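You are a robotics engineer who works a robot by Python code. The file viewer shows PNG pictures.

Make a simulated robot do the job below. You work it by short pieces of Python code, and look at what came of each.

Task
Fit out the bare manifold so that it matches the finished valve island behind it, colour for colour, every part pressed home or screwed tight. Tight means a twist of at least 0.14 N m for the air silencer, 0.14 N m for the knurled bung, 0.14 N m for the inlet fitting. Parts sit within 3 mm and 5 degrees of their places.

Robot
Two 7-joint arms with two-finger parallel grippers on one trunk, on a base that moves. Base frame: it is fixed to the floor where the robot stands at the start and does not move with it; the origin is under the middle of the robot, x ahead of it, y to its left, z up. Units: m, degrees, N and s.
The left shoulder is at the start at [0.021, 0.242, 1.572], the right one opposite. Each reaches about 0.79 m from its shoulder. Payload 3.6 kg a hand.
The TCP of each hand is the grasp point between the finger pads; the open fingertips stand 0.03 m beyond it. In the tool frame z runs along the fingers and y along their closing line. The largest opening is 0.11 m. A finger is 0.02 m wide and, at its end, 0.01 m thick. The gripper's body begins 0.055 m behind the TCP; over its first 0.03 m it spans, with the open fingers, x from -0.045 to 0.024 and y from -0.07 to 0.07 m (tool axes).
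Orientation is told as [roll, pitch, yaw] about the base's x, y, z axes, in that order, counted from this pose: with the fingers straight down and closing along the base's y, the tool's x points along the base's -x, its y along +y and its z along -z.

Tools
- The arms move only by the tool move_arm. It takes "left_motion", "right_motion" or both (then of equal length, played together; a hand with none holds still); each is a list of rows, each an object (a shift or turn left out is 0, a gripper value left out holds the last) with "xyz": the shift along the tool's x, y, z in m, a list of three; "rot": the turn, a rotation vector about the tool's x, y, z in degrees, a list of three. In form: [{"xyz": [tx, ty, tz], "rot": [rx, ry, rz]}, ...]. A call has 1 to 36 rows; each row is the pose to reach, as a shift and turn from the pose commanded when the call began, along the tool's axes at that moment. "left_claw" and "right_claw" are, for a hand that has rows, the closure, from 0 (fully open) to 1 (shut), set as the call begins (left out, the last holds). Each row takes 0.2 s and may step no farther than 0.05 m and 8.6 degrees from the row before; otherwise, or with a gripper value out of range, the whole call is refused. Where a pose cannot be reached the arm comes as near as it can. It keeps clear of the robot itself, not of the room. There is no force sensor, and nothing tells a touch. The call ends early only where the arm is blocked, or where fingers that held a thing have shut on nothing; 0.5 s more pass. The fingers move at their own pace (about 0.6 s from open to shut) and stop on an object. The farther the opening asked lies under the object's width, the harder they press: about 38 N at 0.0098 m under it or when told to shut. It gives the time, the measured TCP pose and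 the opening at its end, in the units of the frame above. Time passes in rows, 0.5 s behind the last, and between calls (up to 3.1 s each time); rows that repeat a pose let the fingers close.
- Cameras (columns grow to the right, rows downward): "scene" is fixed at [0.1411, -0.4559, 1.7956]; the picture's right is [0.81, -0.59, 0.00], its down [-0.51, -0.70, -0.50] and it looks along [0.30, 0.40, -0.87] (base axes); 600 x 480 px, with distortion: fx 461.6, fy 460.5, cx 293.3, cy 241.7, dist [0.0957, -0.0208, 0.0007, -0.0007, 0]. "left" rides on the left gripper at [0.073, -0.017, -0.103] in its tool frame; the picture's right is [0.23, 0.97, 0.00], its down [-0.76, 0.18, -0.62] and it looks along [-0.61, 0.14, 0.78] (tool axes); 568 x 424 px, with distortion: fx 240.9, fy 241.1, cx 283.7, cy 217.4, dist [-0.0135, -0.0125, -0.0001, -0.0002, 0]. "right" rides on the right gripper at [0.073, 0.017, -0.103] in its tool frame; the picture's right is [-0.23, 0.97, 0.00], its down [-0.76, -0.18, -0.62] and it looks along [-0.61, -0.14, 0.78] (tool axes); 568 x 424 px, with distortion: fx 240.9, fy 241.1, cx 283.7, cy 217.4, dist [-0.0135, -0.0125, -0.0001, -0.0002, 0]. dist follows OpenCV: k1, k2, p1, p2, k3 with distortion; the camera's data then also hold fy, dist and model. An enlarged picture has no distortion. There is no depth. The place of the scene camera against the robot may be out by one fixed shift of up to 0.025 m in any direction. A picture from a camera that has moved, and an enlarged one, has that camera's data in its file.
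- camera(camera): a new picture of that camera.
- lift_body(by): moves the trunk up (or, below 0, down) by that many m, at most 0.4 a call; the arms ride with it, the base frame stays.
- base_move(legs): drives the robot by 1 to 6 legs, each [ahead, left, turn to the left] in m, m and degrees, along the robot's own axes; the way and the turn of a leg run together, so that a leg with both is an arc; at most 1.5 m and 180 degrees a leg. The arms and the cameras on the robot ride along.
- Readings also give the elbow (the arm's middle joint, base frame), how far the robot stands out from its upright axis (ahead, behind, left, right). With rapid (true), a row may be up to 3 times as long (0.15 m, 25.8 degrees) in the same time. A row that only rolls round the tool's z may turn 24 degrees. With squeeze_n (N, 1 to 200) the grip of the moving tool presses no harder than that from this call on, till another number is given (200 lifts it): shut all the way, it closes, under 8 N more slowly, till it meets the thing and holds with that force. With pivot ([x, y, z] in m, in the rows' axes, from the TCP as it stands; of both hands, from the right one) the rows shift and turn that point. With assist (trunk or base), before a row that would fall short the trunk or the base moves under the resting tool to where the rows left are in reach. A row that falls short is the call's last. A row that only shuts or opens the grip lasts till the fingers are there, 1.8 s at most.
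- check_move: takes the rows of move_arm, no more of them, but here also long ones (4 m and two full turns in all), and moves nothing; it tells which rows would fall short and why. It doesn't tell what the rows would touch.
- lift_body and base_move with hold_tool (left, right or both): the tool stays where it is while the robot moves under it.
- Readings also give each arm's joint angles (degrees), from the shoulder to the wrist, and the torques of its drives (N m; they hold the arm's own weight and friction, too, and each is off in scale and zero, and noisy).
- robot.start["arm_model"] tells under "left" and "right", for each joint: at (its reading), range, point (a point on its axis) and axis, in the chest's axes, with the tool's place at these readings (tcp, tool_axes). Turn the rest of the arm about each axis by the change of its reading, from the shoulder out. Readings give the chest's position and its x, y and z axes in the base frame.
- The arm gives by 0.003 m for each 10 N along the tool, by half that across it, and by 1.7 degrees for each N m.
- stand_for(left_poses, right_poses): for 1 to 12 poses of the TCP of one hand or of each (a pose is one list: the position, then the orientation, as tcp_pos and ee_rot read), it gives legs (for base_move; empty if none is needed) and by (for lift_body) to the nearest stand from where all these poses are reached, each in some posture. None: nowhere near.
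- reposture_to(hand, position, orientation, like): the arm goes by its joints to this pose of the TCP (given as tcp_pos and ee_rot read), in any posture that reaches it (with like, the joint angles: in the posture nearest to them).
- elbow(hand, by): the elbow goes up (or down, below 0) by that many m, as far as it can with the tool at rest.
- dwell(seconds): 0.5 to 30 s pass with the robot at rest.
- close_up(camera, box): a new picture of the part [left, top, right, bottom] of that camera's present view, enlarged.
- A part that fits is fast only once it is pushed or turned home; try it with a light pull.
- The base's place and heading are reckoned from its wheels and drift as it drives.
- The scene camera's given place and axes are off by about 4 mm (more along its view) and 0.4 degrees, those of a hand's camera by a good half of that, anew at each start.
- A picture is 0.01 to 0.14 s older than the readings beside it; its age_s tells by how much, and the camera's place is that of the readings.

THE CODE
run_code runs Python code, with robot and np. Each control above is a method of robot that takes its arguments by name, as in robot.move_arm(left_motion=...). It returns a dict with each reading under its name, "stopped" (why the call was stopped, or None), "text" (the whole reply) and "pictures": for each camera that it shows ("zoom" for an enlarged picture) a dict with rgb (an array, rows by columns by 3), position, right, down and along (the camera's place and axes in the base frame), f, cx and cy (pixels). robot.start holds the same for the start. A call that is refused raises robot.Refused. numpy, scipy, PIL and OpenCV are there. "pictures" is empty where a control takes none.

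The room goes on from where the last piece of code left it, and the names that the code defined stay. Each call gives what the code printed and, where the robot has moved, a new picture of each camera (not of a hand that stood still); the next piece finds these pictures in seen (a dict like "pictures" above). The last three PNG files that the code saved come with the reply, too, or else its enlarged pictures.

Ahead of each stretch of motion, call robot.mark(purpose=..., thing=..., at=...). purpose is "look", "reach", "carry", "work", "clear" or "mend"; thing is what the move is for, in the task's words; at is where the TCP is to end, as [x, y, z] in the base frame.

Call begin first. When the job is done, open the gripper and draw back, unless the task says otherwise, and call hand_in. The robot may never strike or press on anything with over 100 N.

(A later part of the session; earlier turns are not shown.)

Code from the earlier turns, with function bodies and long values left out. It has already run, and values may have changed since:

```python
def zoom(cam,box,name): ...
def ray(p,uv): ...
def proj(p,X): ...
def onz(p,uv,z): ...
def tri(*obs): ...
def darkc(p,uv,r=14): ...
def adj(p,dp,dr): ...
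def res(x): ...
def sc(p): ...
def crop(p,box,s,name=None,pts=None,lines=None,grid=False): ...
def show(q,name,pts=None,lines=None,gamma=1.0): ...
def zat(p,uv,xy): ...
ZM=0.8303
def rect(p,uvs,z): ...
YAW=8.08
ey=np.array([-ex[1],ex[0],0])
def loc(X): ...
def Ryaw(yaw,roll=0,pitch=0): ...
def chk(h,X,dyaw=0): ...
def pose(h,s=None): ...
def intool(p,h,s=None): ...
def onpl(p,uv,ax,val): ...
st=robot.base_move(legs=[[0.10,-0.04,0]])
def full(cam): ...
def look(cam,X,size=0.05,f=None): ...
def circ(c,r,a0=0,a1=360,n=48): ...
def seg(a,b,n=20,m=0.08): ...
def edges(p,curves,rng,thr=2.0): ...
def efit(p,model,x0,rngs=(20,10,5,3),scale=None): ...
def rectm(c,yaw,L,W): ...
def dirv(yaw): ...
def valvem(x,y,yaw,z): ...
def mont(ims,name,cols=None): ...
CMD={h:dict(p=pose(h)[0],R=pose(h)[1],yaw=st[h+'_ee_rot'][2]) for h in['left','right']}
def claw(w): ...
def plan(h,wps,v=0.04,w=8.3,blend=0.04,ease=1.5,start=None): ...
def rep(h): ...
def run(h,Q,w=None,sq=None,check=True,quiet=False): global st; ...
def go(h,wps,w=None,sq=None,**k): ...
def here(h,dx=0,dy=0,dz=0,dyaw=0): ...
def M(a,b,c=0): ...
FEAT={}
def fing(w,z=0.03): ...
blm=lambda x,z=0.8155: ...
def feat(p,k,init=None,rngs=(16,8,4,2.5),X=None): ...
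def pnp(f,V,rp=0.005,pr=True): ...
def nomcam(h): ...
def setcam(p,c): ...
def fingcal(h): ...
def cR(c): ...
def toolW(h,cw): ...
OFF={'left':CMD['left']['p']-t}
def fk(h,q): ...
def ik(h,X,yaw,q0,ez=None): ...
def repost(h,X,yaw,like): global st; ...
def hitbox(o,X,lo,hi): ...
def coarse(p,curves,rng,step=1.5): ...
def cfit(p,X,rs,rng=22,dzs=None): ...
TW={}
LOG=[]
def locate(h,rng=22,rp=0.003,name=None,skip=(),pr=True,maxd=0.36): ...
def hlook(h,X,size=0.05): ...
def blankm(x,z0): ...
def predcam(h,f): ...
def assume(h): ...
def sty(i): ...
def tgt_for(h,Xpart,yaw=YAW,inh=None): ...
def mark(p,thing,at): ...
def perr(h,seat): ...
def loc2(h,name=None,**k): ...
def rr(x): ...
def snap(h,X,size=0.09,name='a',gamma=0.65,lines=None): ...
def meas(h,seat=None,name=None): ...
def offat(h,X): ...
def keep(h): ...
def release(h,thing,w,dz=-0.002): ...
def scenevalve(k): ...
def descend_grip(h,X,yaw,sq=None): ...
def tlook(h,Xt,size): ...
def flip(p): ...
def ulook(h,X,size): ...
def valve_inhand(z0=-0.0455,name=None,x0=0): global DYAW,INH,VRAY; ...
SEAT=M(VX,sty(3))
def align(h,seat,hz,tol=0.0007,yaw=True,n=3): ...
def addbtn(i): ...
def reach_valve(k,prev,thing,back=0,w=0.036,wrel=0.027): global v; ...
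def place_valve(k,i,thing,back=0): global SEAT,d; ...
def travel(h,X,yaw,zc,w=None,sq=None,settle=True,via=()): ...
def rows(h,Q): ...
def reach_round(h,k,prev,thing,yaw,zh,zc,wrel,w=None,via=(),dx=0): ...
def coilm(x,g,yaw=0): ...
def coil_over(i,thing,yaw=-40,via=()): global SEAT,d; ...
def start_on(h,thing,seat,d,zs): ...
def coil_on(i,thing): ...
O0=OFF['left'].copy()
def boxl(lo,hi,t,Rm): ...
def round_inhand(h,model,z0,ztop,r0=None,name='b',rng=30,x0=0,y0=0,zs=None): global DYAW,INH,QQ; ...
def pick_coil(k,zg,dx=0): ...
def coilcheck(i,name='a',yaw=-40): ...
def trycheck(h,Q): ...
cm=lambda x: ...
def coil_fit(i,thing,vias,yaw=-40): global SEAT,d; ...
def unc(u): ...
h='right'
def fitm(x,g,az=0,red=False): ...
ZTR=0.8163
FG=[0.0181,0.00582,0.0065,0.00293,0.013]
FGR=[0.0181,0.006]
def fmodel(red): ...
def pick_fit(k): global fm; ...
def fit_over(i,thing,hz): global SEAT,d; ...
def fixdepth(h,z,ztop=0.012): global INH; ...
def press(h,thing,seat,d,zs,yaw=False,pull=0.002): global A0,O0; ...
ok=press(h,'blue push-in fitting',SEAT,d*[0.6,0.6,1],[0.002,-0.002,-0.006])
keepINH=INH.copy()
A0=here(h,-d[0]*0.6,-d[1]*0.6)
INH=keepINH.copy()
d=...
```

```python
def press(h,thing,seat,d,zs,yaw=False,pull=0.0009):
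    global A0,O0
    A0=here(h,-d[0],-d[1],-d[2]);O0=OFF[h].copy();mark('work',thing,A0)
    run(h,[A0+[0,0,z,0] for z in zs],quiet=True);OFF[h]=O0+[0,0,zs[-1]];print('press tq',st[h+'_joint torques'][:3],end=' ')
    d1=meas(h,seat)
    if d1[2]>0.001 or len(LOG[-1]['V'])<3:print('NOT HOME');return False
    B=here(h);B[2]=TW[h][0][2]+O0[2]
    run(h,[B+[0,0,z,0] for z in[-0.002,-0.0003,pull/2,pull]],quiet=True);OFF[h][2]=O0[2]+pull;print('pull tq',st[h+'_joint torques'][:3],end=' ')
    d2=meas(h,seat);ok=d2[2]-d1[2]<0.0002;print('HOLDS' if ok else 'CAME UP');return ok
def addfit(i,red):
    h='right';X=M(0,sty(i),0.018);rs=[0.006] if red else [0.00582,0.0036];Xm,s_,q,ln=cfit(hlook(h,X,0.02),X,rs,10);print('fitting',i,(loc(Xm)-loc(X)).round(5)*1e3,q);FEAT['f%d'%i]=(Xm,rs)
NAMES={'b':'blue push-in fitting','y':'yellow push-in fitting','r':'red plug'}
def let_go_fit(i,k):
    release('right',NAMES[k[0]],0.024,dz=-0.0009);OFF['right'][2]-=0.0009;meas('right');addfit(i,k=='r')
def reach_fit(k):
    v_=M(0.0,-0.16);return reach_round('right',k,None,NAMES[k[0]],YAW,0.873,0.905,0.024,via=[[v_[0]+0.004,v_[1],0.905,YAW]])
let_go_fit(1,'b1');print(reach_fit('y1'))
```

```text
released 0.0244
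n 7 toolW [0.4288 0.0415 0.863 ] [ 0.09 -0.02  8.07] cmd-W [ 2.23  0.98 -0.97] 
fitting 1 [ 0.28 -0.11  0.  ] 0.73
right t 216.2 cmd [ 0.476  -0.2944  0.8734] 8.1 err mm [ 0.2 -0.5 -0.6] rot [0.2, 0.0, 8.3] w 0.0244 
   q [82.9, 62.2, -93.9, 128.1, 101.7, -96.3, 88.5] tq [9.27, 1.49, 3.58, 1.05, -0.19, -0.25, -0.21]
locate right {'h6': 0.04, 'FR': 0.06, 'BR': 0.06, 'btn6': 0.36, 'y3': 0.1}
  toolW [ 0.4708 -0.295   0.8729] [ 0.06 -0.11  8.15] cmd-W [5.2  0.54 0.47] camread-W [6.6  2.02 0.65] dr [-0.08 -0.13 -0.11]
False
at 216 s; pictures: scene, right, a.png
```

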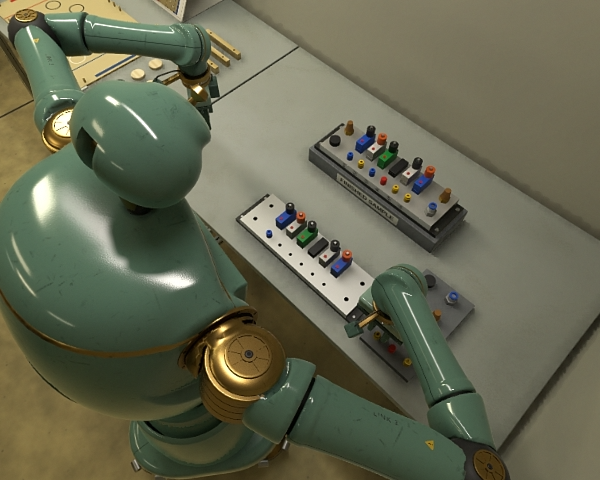

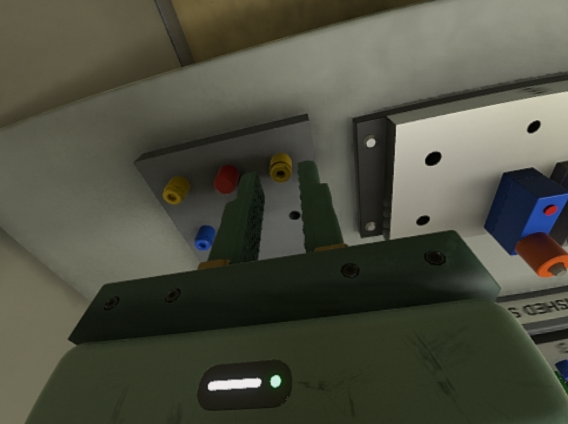

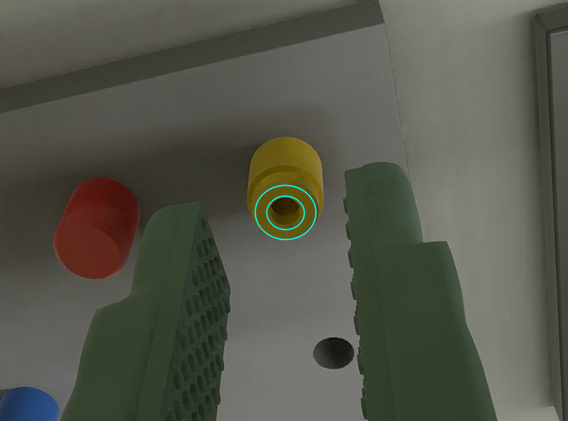

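```python
def do_fit(k,i):
    global d,ok,INH
    h='right';thing=NAMES[k[0]];pick_fit(k);zi=TW[h][0][2]-0.8166 if len(LOG[-1]['V'])>=3 else INH[2]+0.0003
    i1=fit_over(i,thing,0.017);fixdepth(h,zi);assert len(LOG[-1]['V'])>=4 and QQ>0.55
    d=align(h,SEAT,0.0145,tol=0.0018,yaw=False,n=2)
    d=start_on(h,thing,SEAT,d*[0.9,0.9,1],[min(0.0145,d[2]),0.013,0.011,0.008,0.005])
    ok=press(h,thing,SEAT,d*[0.6,0.6,1],[0.002,-0.002,-0.006])
    K=INH.copy();i2=round_inhand(h,fm,-INH[2],0.018,name=None,x0=-INH[0],rng=15);INH=K
    mont([i1,i2],'a');return ok
if do_fit('y1',2):
    let_go_fit(2,'y1');reach_fit('b2')
```

```text
in hand [  0.74  -0.26 -56.62] q 0.84 at z0 [ 0.81 -0.28] -56.6
right t 218.1 cmd [ 0.4768 -0.2944  0.8506] 8.1 err mm [ 0.2  0.7 -1. ] rot [0.2, 0.0, 8.3] w 0.0133 
   q [79.6, 61.2, -94.5, 126.0, 97.3, -93.6, 87.0] tq [9.31, 2.26, 3.6, 1.25, -0.18, -0.22, -0.25]
in hand [ -0.63  -0.06 -32.89] q 0.76 at z0 [-0.06 -0.28] -33.8
n 2 toolW [ 0.4719 -0.2949  0.8499] [0.2  0.03 8.27] cmd-W [4.87 0.49 0.65] part-seat mm (along,across,up) [-0.32  0.07  0.74] yaw 0.19
right t 221.0 cmd [0.4368 0.0055 0.8796] 8.1 err mm [ 1.5 -0.5 -0.9] rot [0.2, 0.1, 8.3] w 0.0133 
   q [87.7, 4.6, -98.7, 108.1, 107.7, -101.9, 128.5] tq [11.41, -0.95, 4.27, 1.02, -0.26, -0.18, -0.28]
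in hand [ -0.43  -0.1  -33.29] q 0.77 at z0 [-0.63 -0.  ] -32.9
n 12 toolW [0.4334 0.005  0.8794] [-0.06 -0.11  7.99] cmd-W [3.47 0.44 0.19] part-seat mm (along,across,up) [ 0.13 -1.79 15.84] yaw -0.09
part-seat mm (along,across,up) [ 0.07 -1.77 15.93] yaw -0.09
n 8 toolW [0.4327 0.0061 0.8703] [ 0.13 -0.14  8.05] cmd-W [ 3.81  0.96 -1.62] part-seat mm (along,across,up) [-0.38 -0.54  6.81] yaw -0.03
press tq [6.86, -0.6, -0.17] n 7 toolW [0.4329 0.0067 0.8638] [ 0.03 -0.23  8.04] cmd-W [ 3.85  0.68 -7.89] part-seat mm (along,across,up) [-0.1   0.01  0.27] yaw -0.04
pull tq [11.97, -0.95, 3.82] n 8 toolW [0.433  0.0067 0.8638] [ 0.05 -0.11  8.02] cmd-W [ 3.77  0.7  -0.73] part-seat mm (along,across,up) [-0.1  -0.01  0.28] yaw -0.06
HOLDS
in hand [ -0.36  -0.1  -33.4 ] q 0.75 at z0 [-0.49  0.  ] -33.2
released 0.0244
n 7 toolW [0.4325 0.007  0.8631] [ 0.02 -0.04  8.02] cmd-W [ 4.22  0.34 -0.94] 
fitting 2 [ 0.2  -0.06  0.  ] 0.76
right t 228.4 cmd [ 0.5369 -0.3666  0.8734] 8.1 err mm [ 0.6 -0.8 -0.3] rot [0.2, 0.0, 8.3] w 0.0244 
   q [81.9, 66.0, -88.9, 112.1, 106.3, -94.5, 67.3] tq [9.53, 2.06, 3.95, 0.9, -0.28, -0.18, -0.21]
locate right {'r': 0.03, 'y3': 0.08, 'y2': 0.09}
  toolW [ 0.5329 -0.3688  0.8735] [ 0.16 -0.03  8.22] cmd-W [ 3.96  2.3  -0.07] camread-W [6.35 2.62 0.75] dr [ 0.01 -0.   -0.04]
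at 228 s; pictures: scene, right, b.png, a.png
```

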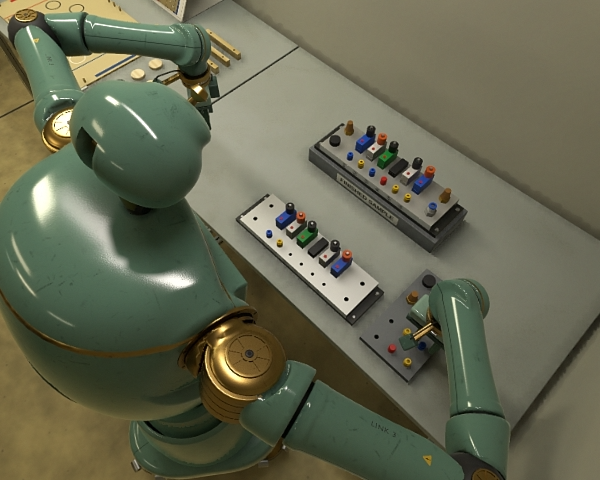

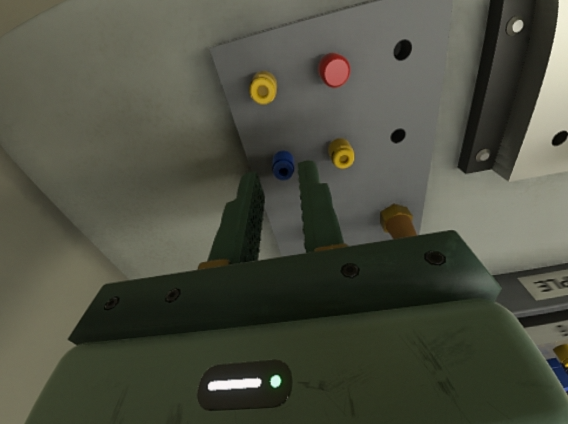

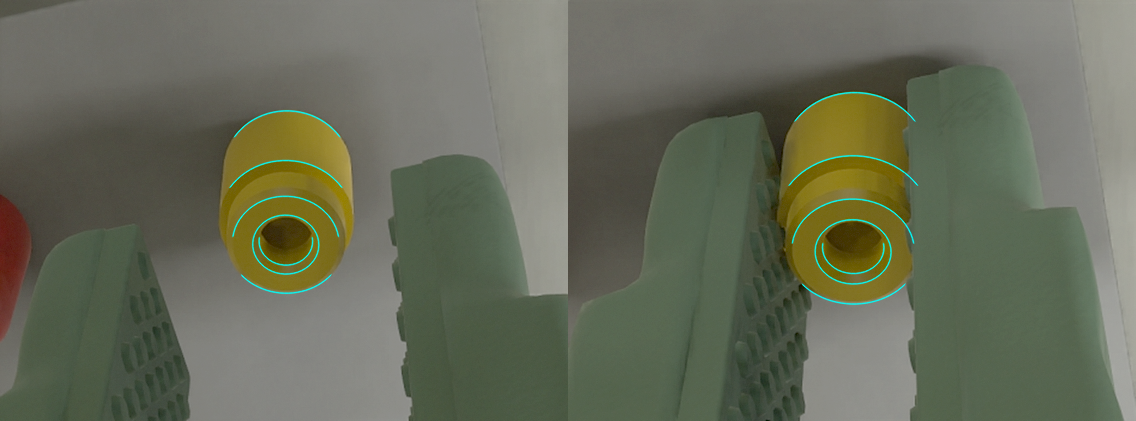

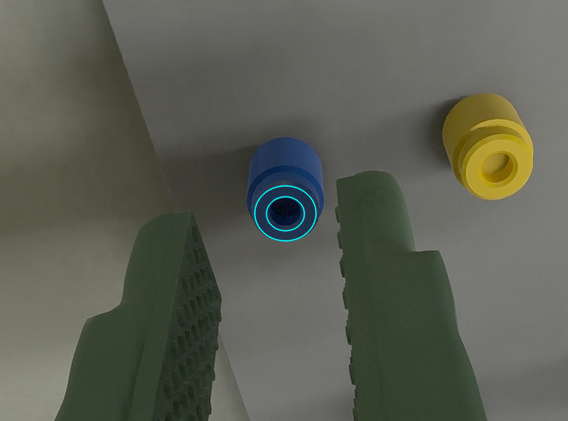

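```python
FREE=-0.0009
def pulltest(h,seat,d1,pre):
    B=here(h);B[2]=TW[h][0][2]+FREE
    run(h,[B+[0,0,z,0] for z in pre+[0.0004,0.0009]],quiet=True);OFF[h][2]=FREE+0.0009;print('pull tq',st[h+'_joint torques'][:3],end=' ')
    d2=meas(h,seat);ok=d2[2]-d1[2]<0.0002;print('HOLDS' if ok else 'CAME UP');return ok
def press(h,thing,seat,d,zs):
    global A0,O0
    A0=here(h,-d[0],-d[1],-d[2]);O0=OFF[h].copy();mark('work',thing,A0)
    run(h,[A0+[0,0,z,0] for z in zs],quiet=True);OFF[h]=O0+[0,0,zs[-1]];print('press tq',st[h+'_joint torques'][:3],end=' ')
    d1=meas(h,seat)
    if d1[2]>0.001 or len(LOG[-1]['V'])<3:print('NOT HOME');return False
    return pulltest(h,seat,d1,[-0.002,-0.0003])
if do_fit('b2',3):let_go_fit(3,'b2')
```

```text
in hand [ -0.35   1.72 -57.04] q 0.83 at z0 [-0.31  1.77] -57.2
right t 230.0 cmd [ 0.5364 -0.3648  0.85  ] 8.1 err mm [-0.8 -0.5  1.8] rot [0.2, 0.1, 8.3] w 0.0135 
   q [79.2, 64.8, -89.4, 110.9, 102.9, -91.6, 66.6] tq [9.93, 2.52, 3.92, 0.99, -0.01, -0.13, -0.25]
in hand [  0.32   0.28 -35.45] q 0.75 at z0 [-0.72  0.61] -33.8
n 3 toolW [ 0.5316 -0.3656  0.8522] [0.16 0.06 8.27] cmd-W [ 4.76  0.83 -2.13] part-seat mm (along,across,up) [-0.3   1.95  0.41] yaw 0.19
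right t 233.4 cmd [ 0.4409 -0.0291  0.8829] 8.1 err mm [-0.  -1.7 -0.2] rot [0.2, 0.1, 8.3] w 0.0129 
   q [88.0, 11.2, -98.5, 113.9, 107.4, -102.1, 127.5] tq [12.19, -0.88, 4.3, 0.74, -0.13, -0.27, -0.29]
in hand [  0.45  -0.06 -35.76] q 0.76 at z0 [ 0.29 -0.14] -35.5
n 13 toolW [ 0.4365 -0.0305  0.8833] [-0.   -0.07  8.04] cmd-W [ 4.37  1.44 -0.39] part-seat mm (along,across,up) [-0.86 -1.37 17.2 ] yaw -0.04
part-seat mm (along,across,up) [-0.98 -1.34 17.4 ] yaw -0.04
n 9 toolW [ 0.4376 -0.0284  0.8708] [-0.   -0.04  8.04] cmd-W [ 4.02  0.61 -0.36] part-seat mm (along,across,up) [0.34 0.64 4.97] yaw -0.04
press tq [6.31, -1.24, -0.13] n 9 toolW [ 0.4371 -0.0289  0.8662] [ 0.01 -0.36  8.02] cmd-W [ 4.39  0.73 -6.71] part-seat mm (along,across,up) [-0.05  0.19  0.35] yaw -0.06
pull tq [11.06, -1.11, 4.2] n 9 toolW [ 0.4372 -0.029   0.8662] [-0.17 -0.19  8.05] cmd-W [ 4.26  0.86 -0.01] part-seat mm (along,across,up) [-0.04 -0.06  0.36] yaw -0.03
HOLDS
in hand [  0.29   0.   -35.56] q 0.83 at z0 [0.33 0.  ] -35.6
released 0.024
n 8 toolW [ 0.4376 -0.0287  0.8658] [-0.15 -0.2   8.06] cmd-W [ 3.89  0.47 -0.46] 
fitting 3 [ 0.19 -0.11  0.  ] 0.78
at 237 s; pictures: scene, right, b.png, a.png
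```

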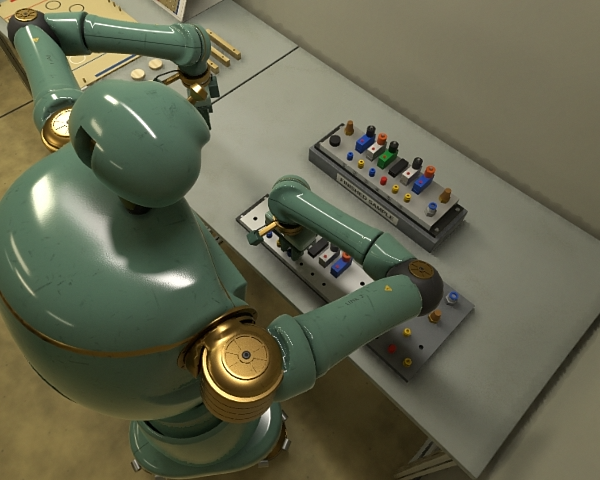

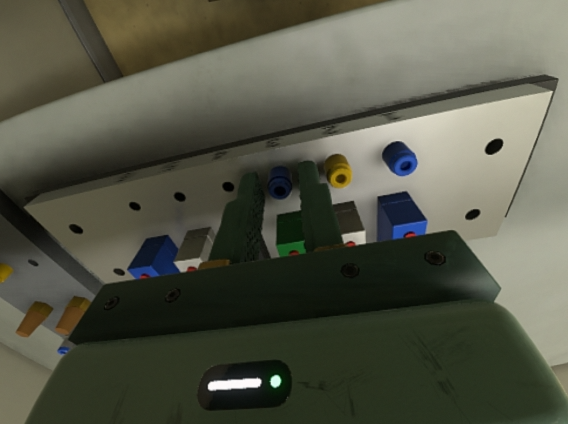

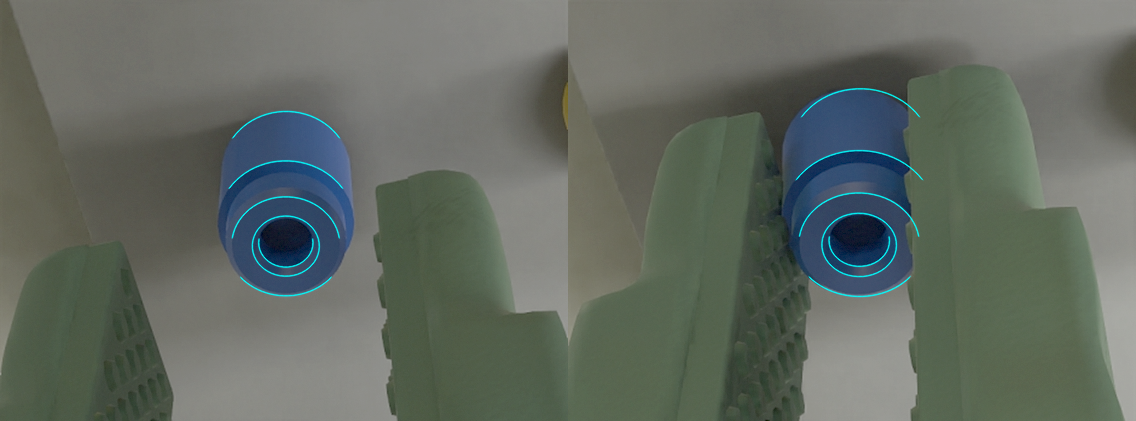

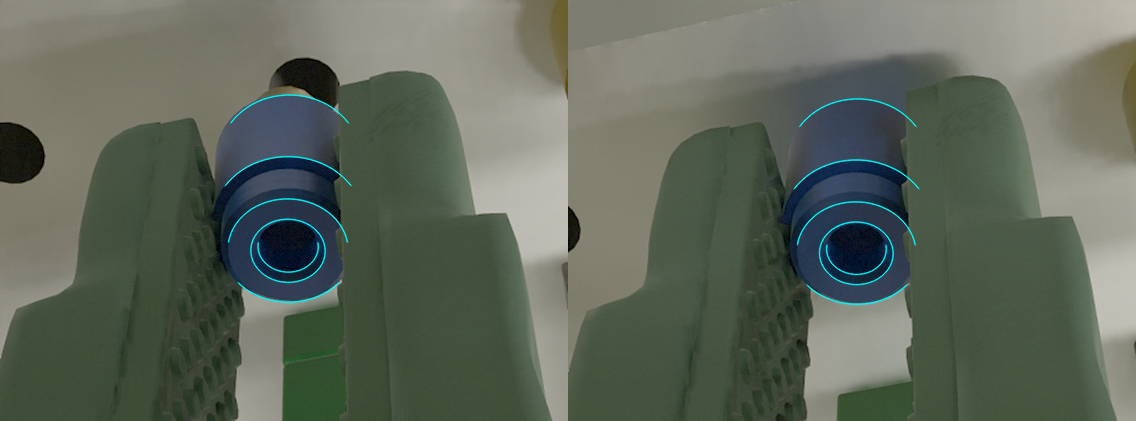

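```python
def fitpos(i,red=False):
    X=M(0,sty(i),0.018);p=hlook('right',X-[0,0,0.006],0.02);m=lambda x:[c for c in (fitm([x[0],x[1],ZM],FGR,-5,True) if red else fitm([x[0],x[1],ZM],FG,-5))]
    c=onz(p,proj(p,X)+coarse(p,m(X),30),X[2]);x,q=efit(p,m,c[:2],(3,2));e=loc(np.r_[x,X[2]])-loc(X);print('fitting',i,(e*1e3).round(2)[:2],q);return e,show(p,None,lines=m(x),gamma=0.6)
def slip_pull(i,red=False):
    h='right';e0,i0=fitpos(i,red);z0=TW[h][0][2]
    run(h,[here(h)],w=0.0,sq=1,quiet=True);print('w',st['right_width'])
    run(h,[here(h,dz=z) for z in[0.001,0.002,0.003]],quiet=True);print('tq',st['right_joint torques'][:3],'w',st['right_width']);meas(h)
    e1,i1=fitpos(i,red);print('hand rose',round((TW[h][0][2]-z0)*1e3,2));mont([i0,i1],'a');return e1[0]-e0[0]<0.0002 and TW[h][0][2]-z0>0.0008
mark('work','blue push-in fitting',here(h));print(slip_pull(3))
```

```text
fitting 3 [ 0.02 -0.05] 0.94
w 0.0147
tq [13.01, -0.58, 5.08] w 0.0148
n 9 toolW [ 0.4375 -0.0289  0.867 ] [-0.17  0.    8.01] cmd-W [4.01 0.72 1.35] 
fitting 3 [ 0.07 -0.03] 0.96
hand rose 1.19
True
at 239 s; pictures: scene, right, a.png
```

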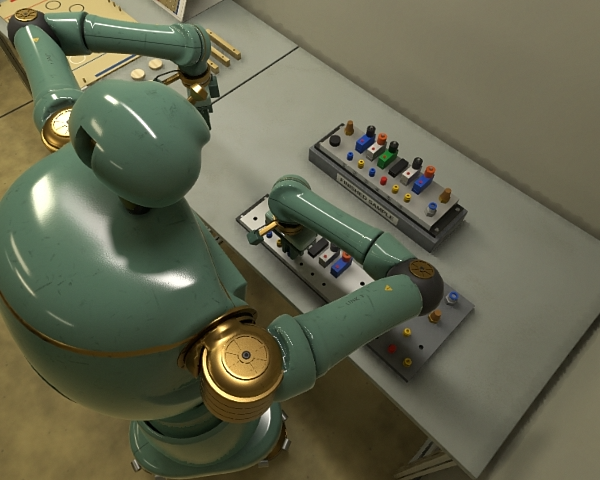

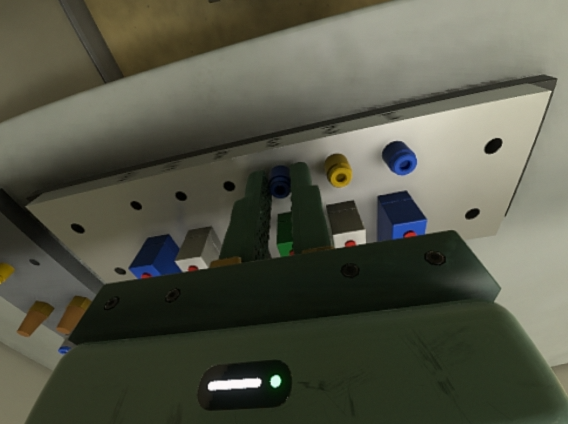

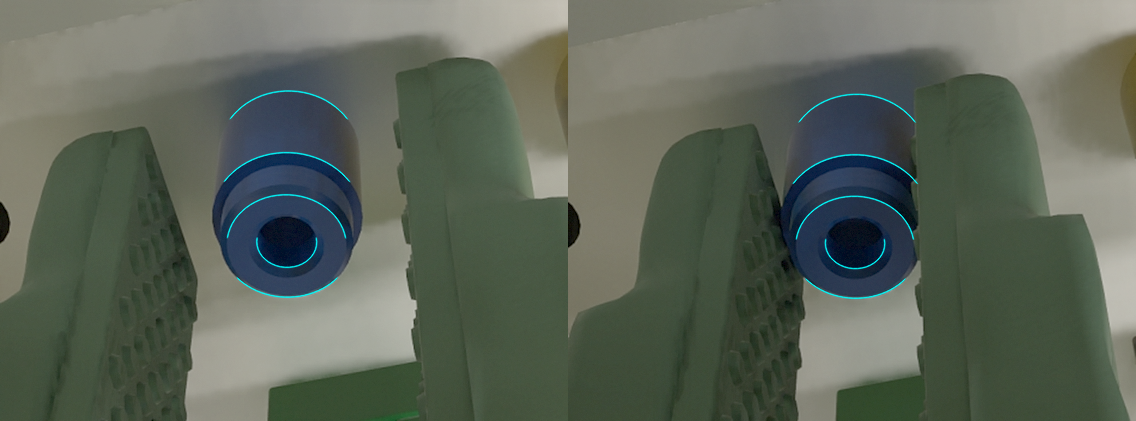

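```python
release(h,'blue push-in fitting',0.024,dz=0)
X=M(0,sty(2),0.034);mark('reach','yellow push-in fitting',X);o=np.array([0.0039,0.0005,-0.0005]);tg=X+o;a=here(h)
go(h,[[a[0],a[1],0.889,YAW],[tg[0],tg[1],0.889,YAW],[tg[0],tg[1],0.883,YAW]],v=0.02,blend=0.006);OFF[h]=o;meas(h);print(loc(TW[h][0])-loc(X))
tg=np.r_[X+OFF[h],YAW];run(h,[tg+[0,0,z,0] for z in[0.016,0.008,0.002,0]],quiet=True);meas(h);e=TW[h][0]-X;print(e)
if abs(e@ey)>0.0005:run(h,[here(h,-e[0],-e[1])],quiet=True);meas(h);print(TW[h][0]-X)
mark('work','yellow push-in fitting',X);print(slip_pull(2))
```

```text
released 0.0239
right t 241.3 cmd [0.4365 0.0071 0.883 ] 8.1 err mm [-0.2 -0.4 -0.9] rot [0.0, 0.3, 8.2] w 0.0239 
   q [88.2, 4.1, -98.5, 108.1, 108.6, -102.2, 128.9] tq [12.16, -0.63, 4.32, 1.05, -0.18, -0.22, -0.26]
n 11 toolW [0.4323 0.0067 0.8827] [-0.19  0.04  8.  ] cmd-W [4.26 0.43 0.28] 
[-0.0003  0.0001  0.0184]
n 7 toolW [0.4328 0.006  0.8643] [-0.18  0.11  8.03] cmd-W [4.06 0.99 0.28] 
[ 0.0002 -0.0006  0.    ]
n 7 toolW [0.4324 0.0066 0.8649] [-0.15  0.08  8.  ] cmd-W [ 4.27  0.95 -0.28] 
[-0.0002  0.      0.0006]
fitting 2 [ 0.07 -0.08] 0.89
w 0.0149
tq [12.4, -2.24, 4.89] w 0.015
n 7 toolW [0.4329 0.0068 0.8677] [-0.23  0.08  7.97] cmd-W [ 3.8   0.76 -0.11] 
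fitting 2 [ 0.05 -0.03] 0.83
hand rose 2.83
True
at 245 s; pictures: scene, right, a.png
```

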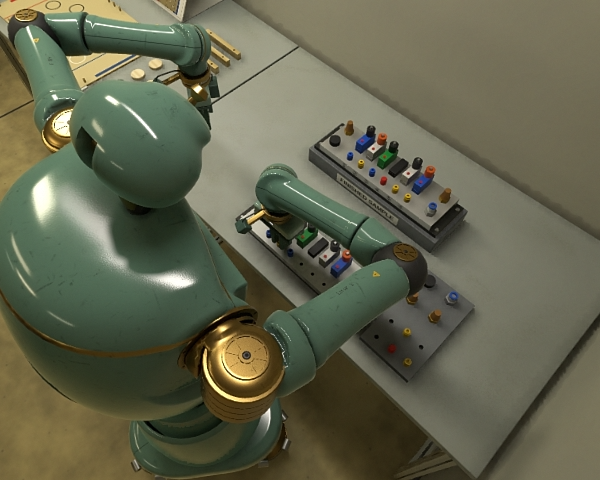

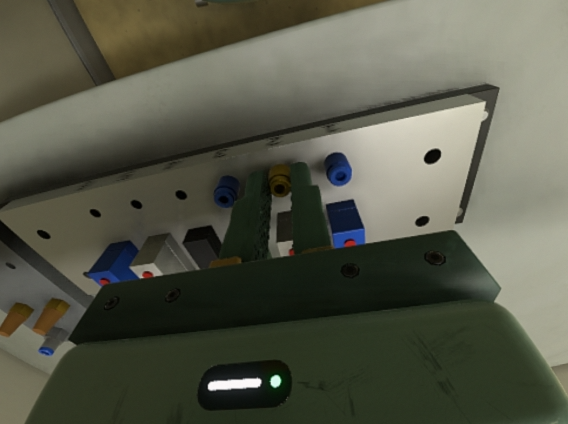

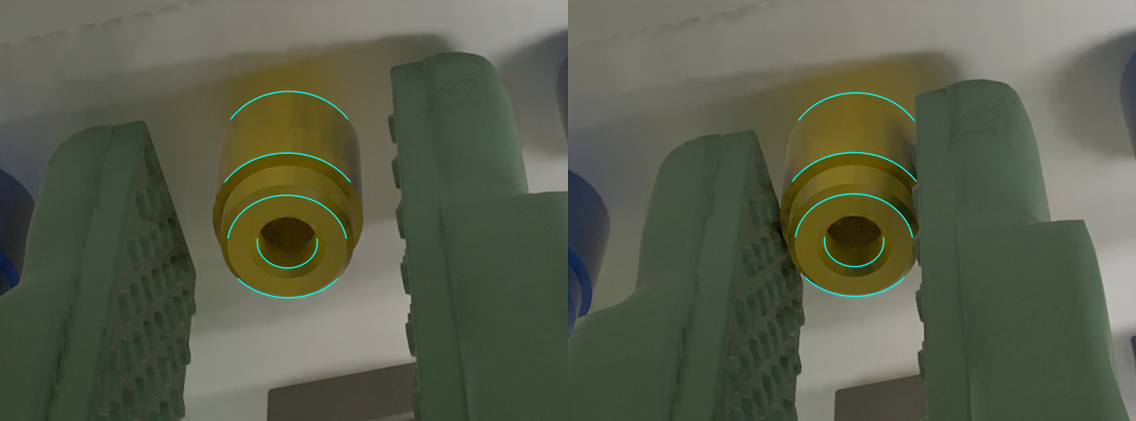

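```python
mark('clear','yellow push-in fitting',here(h));run(h,[here(h)],w=0.024,quiet=True);print(st['right_width'])
v_=M(0.0,-0.16);X=FEAT['r'][0].copy();X[2]=0.873;mark('reach','red plug',X-[0,0,0.023])
travel(h,X,YAW,0.905,sq=200,via=[[v_[0]+0.004,v_[1],0.905,YAW]]);loc2(h,name='b');snap(h,FEAT['r'][0],0.1,lines=[circ(FEAT[k][0],FEAT[k][1][0]) for k in['r','y2','y3']])
```

```text
0.0239
right t 248.5 cmd [ 0.482  -0.3338  0.8734] 8.1 err mm [ 1.3 -0.5 -2.2] rot [-0.1, 0.2, 8.2] w 0.0239 
   q [81.4, 67.9, -92.0, 125.4, 102.3, -94.9, 79.5] tq [8.6, 1.9, 3.72, 1.07, -0.23, -0.22, -0.23]
locate right {'FR': 0.04, 'BR': 0.05, 'r': 0.16}
  toolW [ 0.4782 -0.3347  0.8723] [-0.11  0.13  8.11] cmd-W [3.81 0.9  1.11] camread-W [5.44 2.94 0.55] dr [ 0.03 -0.06 -0.09]
at 249 s; pictures: scene, right, b.png, a.png
```

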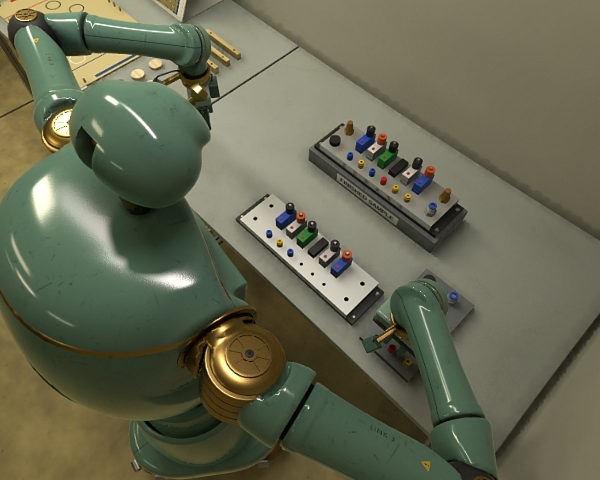

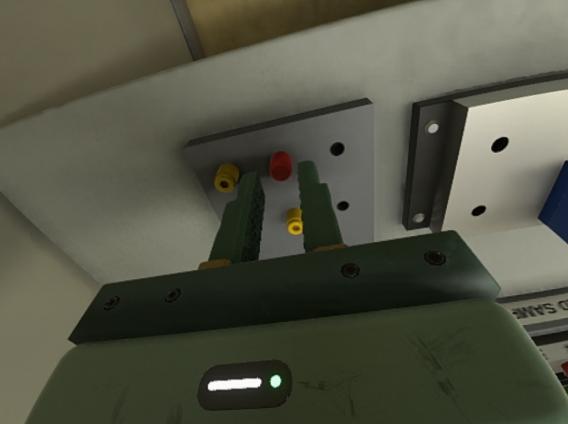

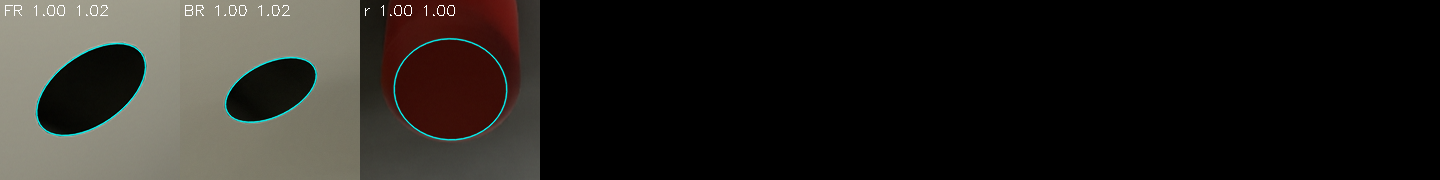

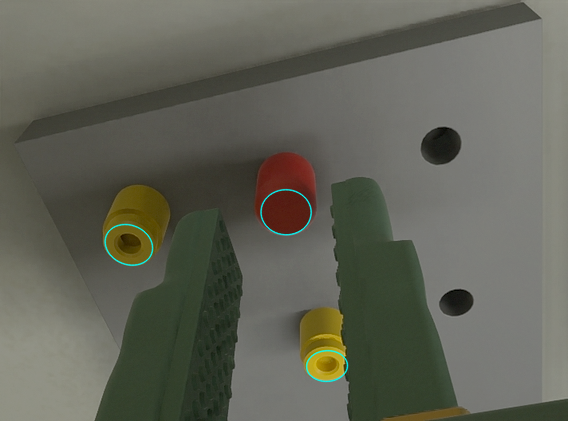

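```python
def addtrayhole(k,xy,r=0.0045):
    X=np.r_[xy[:2],ZTR];p=hlook('right',X,0.02);Xm,s_,q,ln=cfit(p,X,[r],14);Xm,s2,q,ln=cfit(p,Xm,[r*s_],6);print('tray hole',k,((Xm-X)*1e3).round(2),round(r*s_*s2,5),q)
    if q>0.9:FEAT['t'+k]=(Xm,[r*s_*s2])
for k in['y1','b1']:addtrayhole(k,FEAT[k][0])
def descend_grip(h,X,yaw,sq=200,tol=0.0008):
    t,Rm,e=TW[h];dy=(yaw-e[2]+180)%360-180;tg=np.r_[np.array(X)+OFF[h],CMD[h]['yaw']+dy];a=here(h)
    Q=[np.r_[a[:2]+(tg-a)[:2]*min(1,2.5*s),a[2]+(tg[2]-a[2])*s,a[3]+dy*min(1,2.5*s)] for s in[0.15,0.5,0.85,1]]
    run(h,Q,quiet=True);meas(h);er=TW[h][0]-X
    if len(LOG[-1]['V'])>=2 and (np.linalg.norm(er[:2])>tol or abs(er[2])>0.0012):print('trim',er);run(h,[here(h,*(-er*0.85))],w=0.0,sq=sq)
    else:run(h,[here(h)],w=0.0,sq=sq)
def do_fit(k,i):
    global d,ok,INH
    h='right';thing=NAMES[k[0]];red=k=='r';pick_fit(k);zi=TW[h][0][2]-0.8164 if len(LOG[-1]['V'])>=2 else INH[2]+0.0003
    i1=fit_over(i,thing,0.017);fixdepth(h,zi);assert len(LOG[-1]['V'])>=4 and QQ>0.55
    d=align(h,SEAT,0.0145,tol=0.0018,yaw=False,n=2)
    d=start_on(h,thing,SEAT,d*[0.9,0.9,1],[min(0.0145,d[2]),0.013,0.011,0.008,0.005])
    A=here(h,-0.6*d[0],-0.6*d[1]);A[2]=TW[h][0][2]-d[2]-0.0005
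    run(h,[A+[0,0,z,0] for z in[0.002,-0.002,-0.006,-0.006,-0.002,-0.0005]],quiet=True);OFF[h][2]=-0.001;d=meas(h,SEAT);e0,i0=fitpos(i,red);assert d[2]<0.0007 and e0[0]<0.0003
    z0=TW[h][0][2];run(h,[A+[0,0,z,0] for z in[-0.0003,0,0,0,0.001,0.002,0.0032]],sq=1,quiet=True);print('tq',st['right_joint torques'][:3],'w',st['right_width']);OFF[h][2]=0.0005;meas(h)
    e1,i2=fitpos(i,red);rise=TW[h][0][2]-z0;print('hand rose',round(rise*1e3,2));mont([i1,i0,i2],'a');ok=e1[0]-e0[0]<0.0002 and st['right_width']<0.0152
    print('HOLDS' if ok else 'CHECK')
    if ok:release(h,thing,0.024,dz=0);meas(h);addfit(i,red)
    return ok
if do_fit('r',4):reach_fit('y3')
```

```text
tray hole y1 [0.21 0.39 0.  ] 0.00462 0.67
tray hole b1 [-0.21 -0.03  0.  ] 0.00501 1.0
Traceback (most recent call last):
  File "code82", line 8, in pick_fit
    i1=round_inhand(h,fm,X0[2],0.018,name=None,x0=X0[0],y0=X0[1],rng=20);assert QQ>0.55 and abs(t[2]-INH[2]-ZTR)<0.003
  File "code66", line 4, in round_inhand
    full(h);p=ulook(h,[x0,y0,z0+ztop*0.6],0.02);X=np.array([x0,y0,z0+ztop]);c=onz(p,proj(p,X)+coarse(p,model([x0,y0,z0]),rng),X[2])
                                                                                                       ~~~~~^^^^^^^^^^^^
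  File "code82", line 4, in <lambda>
    def fmodel(red):return (lambda x:fitm(x,FGR,-13,True)) if red else (lambda x:fitm(x,FG,-13)+[circ(np.array(x)+[0,0,FG[0]],0.0036)])
                                     ~~~~^^^^^^^^^^^^^^^^
  File "code81", line 4, in fitm
    L=[circ(c+H_*Z_,g[1],az+100,az+260,30),circ(c+(H_-0.0008)*Z_,g[2],az-50,az+50,24),circ(c,0.0075,az+125,az+235,24)]
                                                                 ~^^^
IndexError: list index out of range
at 249 s; pictures: 3255_zoom.png, 3256_zoom.png, 3258_zoom.png
```

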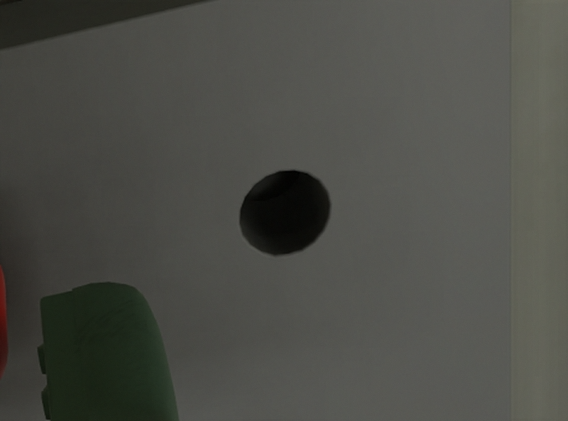

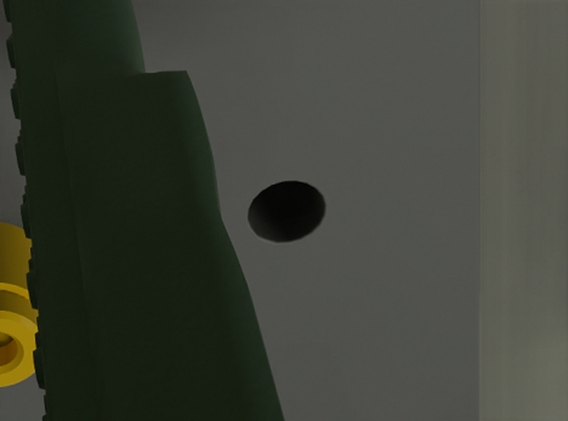

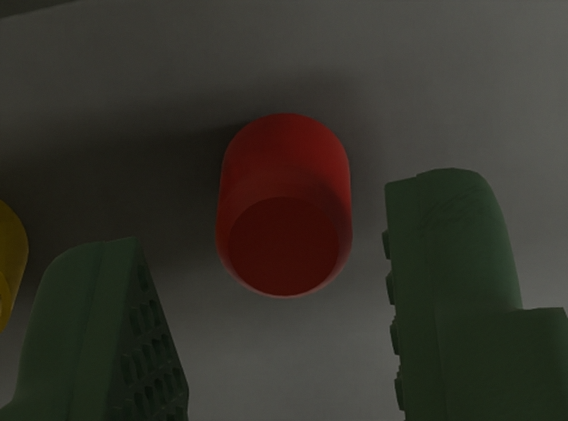

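```python
FGR=[0.0181,0.006,0.0066]
addtrayhole('y1',FEAT['y1'][0],0.005)
if do_fit('r',4):reach_fit('y3')
```

```text
tray hole y1 [-0.04 -0.08  0.  ] 0.00502 1.0
in hand [ -0.68   0.19 -56.13] q 1.0 at z0 [-0.7   0.14] -56.0
n 3 toolW [ 0.4756 -0.3351  0.851 ] [-0.07  0.29  8.21] cmd-W [5.44 1.4  0.23] 
trim [-0.0016 -0.0005  0.0009]
right t 250.4 cmd [ 0.4824 -0.3333  0.8505] 8.1 err mm [-0.6  0.1 -0.1] rot [0.2, -0.1, 8.1] w 0.0135 
   q [78.3, 67.3, -92.4, 124.1, 98.1, -91.4, 78.0] tq [8.78, 2.19, 3.81, 1.05, -0.29, -0.21, -0.28]
in hand [  1.25  -0.09 -35.15] q 0.86 at z0 [0.56 0.16] -33.8
n 4 toolW [ 0.4769 -0.3346  0.8515] [ 0.22 -0.09  8.12] cmd-W [ 5.54  1.3  -1.07] part-seat mm (along,across,up) [0.97 0.12 0.07] yaw 0.04
right t 253.2 cmd [ 0.4458 -0.0635  0.8821] 8.1 err mm [ 0.5 -0.8  1.5] rot [-0.1, 0.1, 8.2] w 0.0135 
   q [87.9, 17.6, -98.2, 118.1, 107.1, -102.8, 125.8] tq [12.0, -0.65, 4.07, 1.07, -0.16, -0.22, -0.21]
in hand [  1.02  -0.05 -34.7 ] q 0.81 at z0 [ 1.22 -0.14] -35.2
n 16 toolW [ 0.4416 -0.0647  0.8833] [-0.25 -0.06  7.94] cmd-W [ 4.14  1.13 -1.14] part-seat mm (along,across,up) [-0.07 -0.   18.27] yaw -0.14
part-seat mm (along,across,up) [ 0.19 -0.07 17.85] yaw -0.14
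n 12 toolW [ 0.4411 -0.0642  0.8712] [-0.32 -0.14  7.9 ] cmd-W [ 4.49  0.75 -1.91] part-seat mm (along,across,up) [-0.23  0.37  5.77] yaw -0.18
n 12 toolW [ 0.4414 -0.0647  0.8656] [-0.23 -0.17  7.88] cmd-W [ 4.4   1.01 -1.21] part-seat mm (along,across,up) [-0.02 -0.07  0.21] yaw -0.2
fitting 4 [ 0.03 -0.05] 0.82
tq [12.65, -1.84, 5.12] w 0.0148
n 12 toolW [ 0.4412 -0.0646  0.8662] [-0.37 -0.27  7.82] cmd-W [4.58 0.94 1.96] 
fitting 4 [ 0.04 -0.04] 0.9
hand rose 0.54
HOLDS
released 0.0237
n 11 toolW [ 0.4409 -0.064   0.8683] [-0.33 -0.27  7.89] cmd-W [ 4.81  0.29 -0.16] 
fitting 4 [ 0.11 -0.12  0.  ] 0.94
right t 262.1 cmd [ 0.4869 -0.373   0.8737] 8.1 err mm [-0.1 -0.9 -0.4] rot [0.0, 0.0, 8.2] w 0.0237 
   q [81.5, 73.5, -91.6, 122.8, 103.0, -92.3, 70.3] tq [7.94, 2.95, 3.69, 1.04, -0.28, -0.18, -0.22]
locate right {'BR': 0.01, 'tb1': 0.05, 'ty1': 0.09}
  toolW [ 0.4828 -0.3747  0.8735] [0.05 0.01 8.11] cmd-W [4.13 1.69 0.15] camread-W [4.42 1.26 0.03] dr [ 0.03 -0.   -0.08]
at 262 s; pictures: scene, right, b.png, a.png
```

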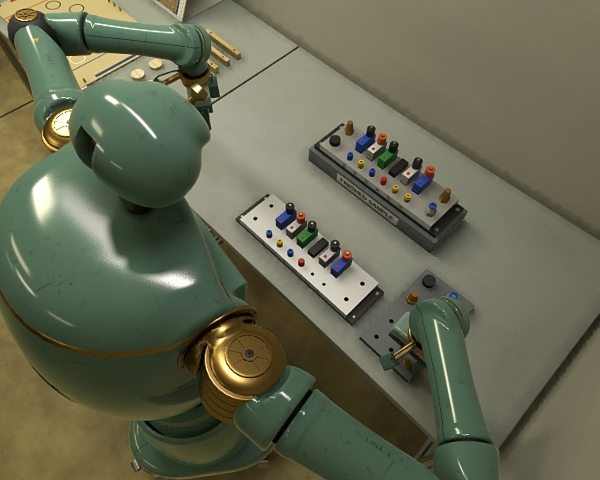

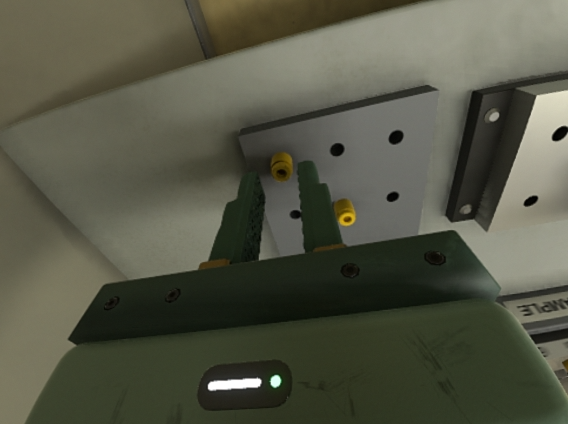

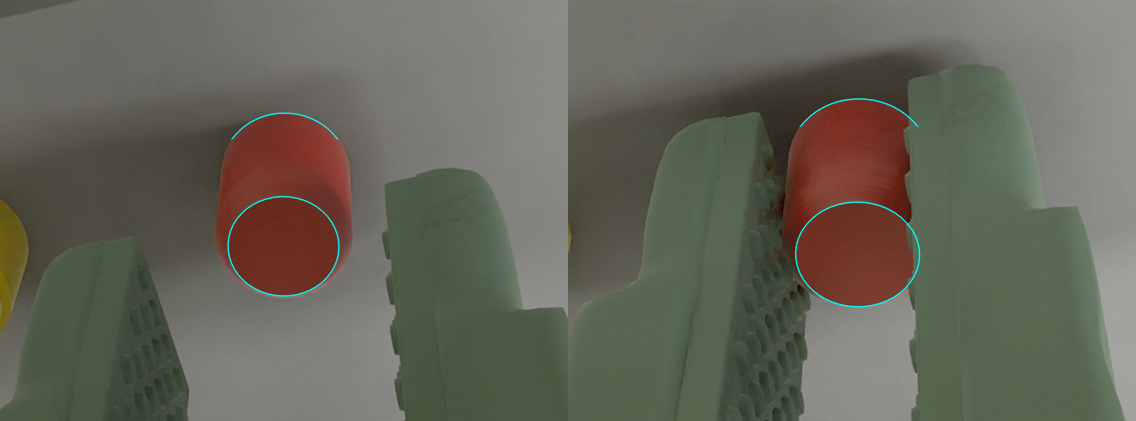

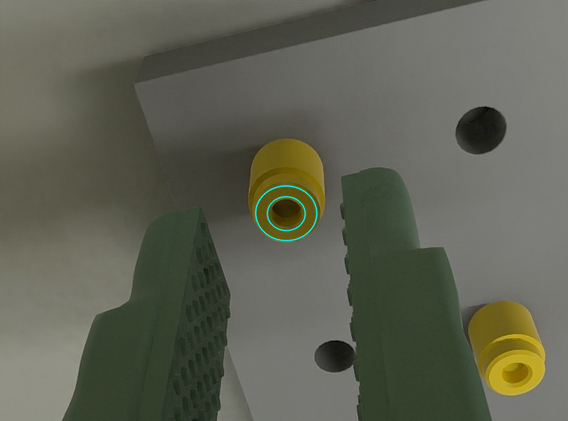

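```python
addtrayhole('r',FEAT['r'][0],0.005)
if do_fit('y3',5):reach_fit('y2')
```

```text
tray hole r [ 0.15 -0.02  0.  ] 0.00502 1.0
in hand [  0.46   0.35 -57.15] q 0.79 at z0 [0.49 0.26] -57.2
n 5 toolW [ 0.4821 -0.3736  0.8493] [0.03 0.04 8.07] cmd-W [4.93 1.   0.98] 
trim [-0.0008  0.0007 -0.0008]
right t 263.8 cmd [ 0.4877 -0.3731  0.851 ] 8.1 err mm [ 0.7 -0.5 -0.8] rot [0.0, 0.1, 8.2] w 0.0135 
   q [78.4, 72.0, -92.4, 120.9, 98.9, -88.8, 69.2] tq [8.65, 3.17, 3.76, 1.05, -0.2, -0.21, -0.26]
in hand [  0.66  -0.08 -33.18] q 0.75 at z0 [ 0.99 -0.24] -33.8
n 4 toolW [ 0.4828 -0.3735  0.8503] [0.02 0.07 8.12] cmd-W [4.97 0.32 0.63] part-seat mm (along,across,up) [0.56 0.73 0.85] yaw 0.04
right t 266.7 cmd [ 0.4513 -0.0992  0.8795] 8.1 err mm [ 0.1 -0.9  1.6] rot [0.0, 0.1, 8.2] w 0.0135 
   q [87.6, 24.8, -98.4, 121.9, 105.7, -101.8, 122.1] tq [11.53, -0.05, 3.99, 1.29, -0.3, -0.19, -0.26]
in hand [  0.83  -0.14 -33.5 ] q 0.74 at z0 [ 0.66 -0.  ] -33.2
n 15 toolW [ 0.4468 -0.1008  0.8815] [-0.11  0.    7.95] cmd-W [ 4.54  1.52 -1.99] part-seat mm (along,across,up) [-0.28 -0.47 17.7 ] yaw -0.13
part-seat mm (along,across,up) [-0.02 -0.54 17.27] yaw -0.13
n 12 toolW [ 0.4472 -0.0998  0.8676] [-0.28  0.04  7.93] cmd-W [ 4.09  1.04 -0.35] part-seat mm (along,across,up) [0.49 0.26 3.36] yaw -0.15
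n 12 toolW [ 0.447  -0.1003  0.8638] [-0.27 -0.07  7.92] cmd-W [ 3.99  1.32 -0.58] part-seat mm (along,across,up) [ 0.32 -0.18 -0.42] yaw -0.16
fitting 5 [ 0.09 -0.03] 0.74
tq [11.88, -1.2, 4.41] w 0.0149
n 12 toolW [ 0.4466 -0.0997  0.8677] [-0.3  -0.07  7.85] cmd-W [ 4.41  0.77 -0.78] 
fitting 5 [1.44 0.11] 0.6
hand rose 3.9
CHECK
at 271 s; pictures: scene, right, b.png, a.png
```

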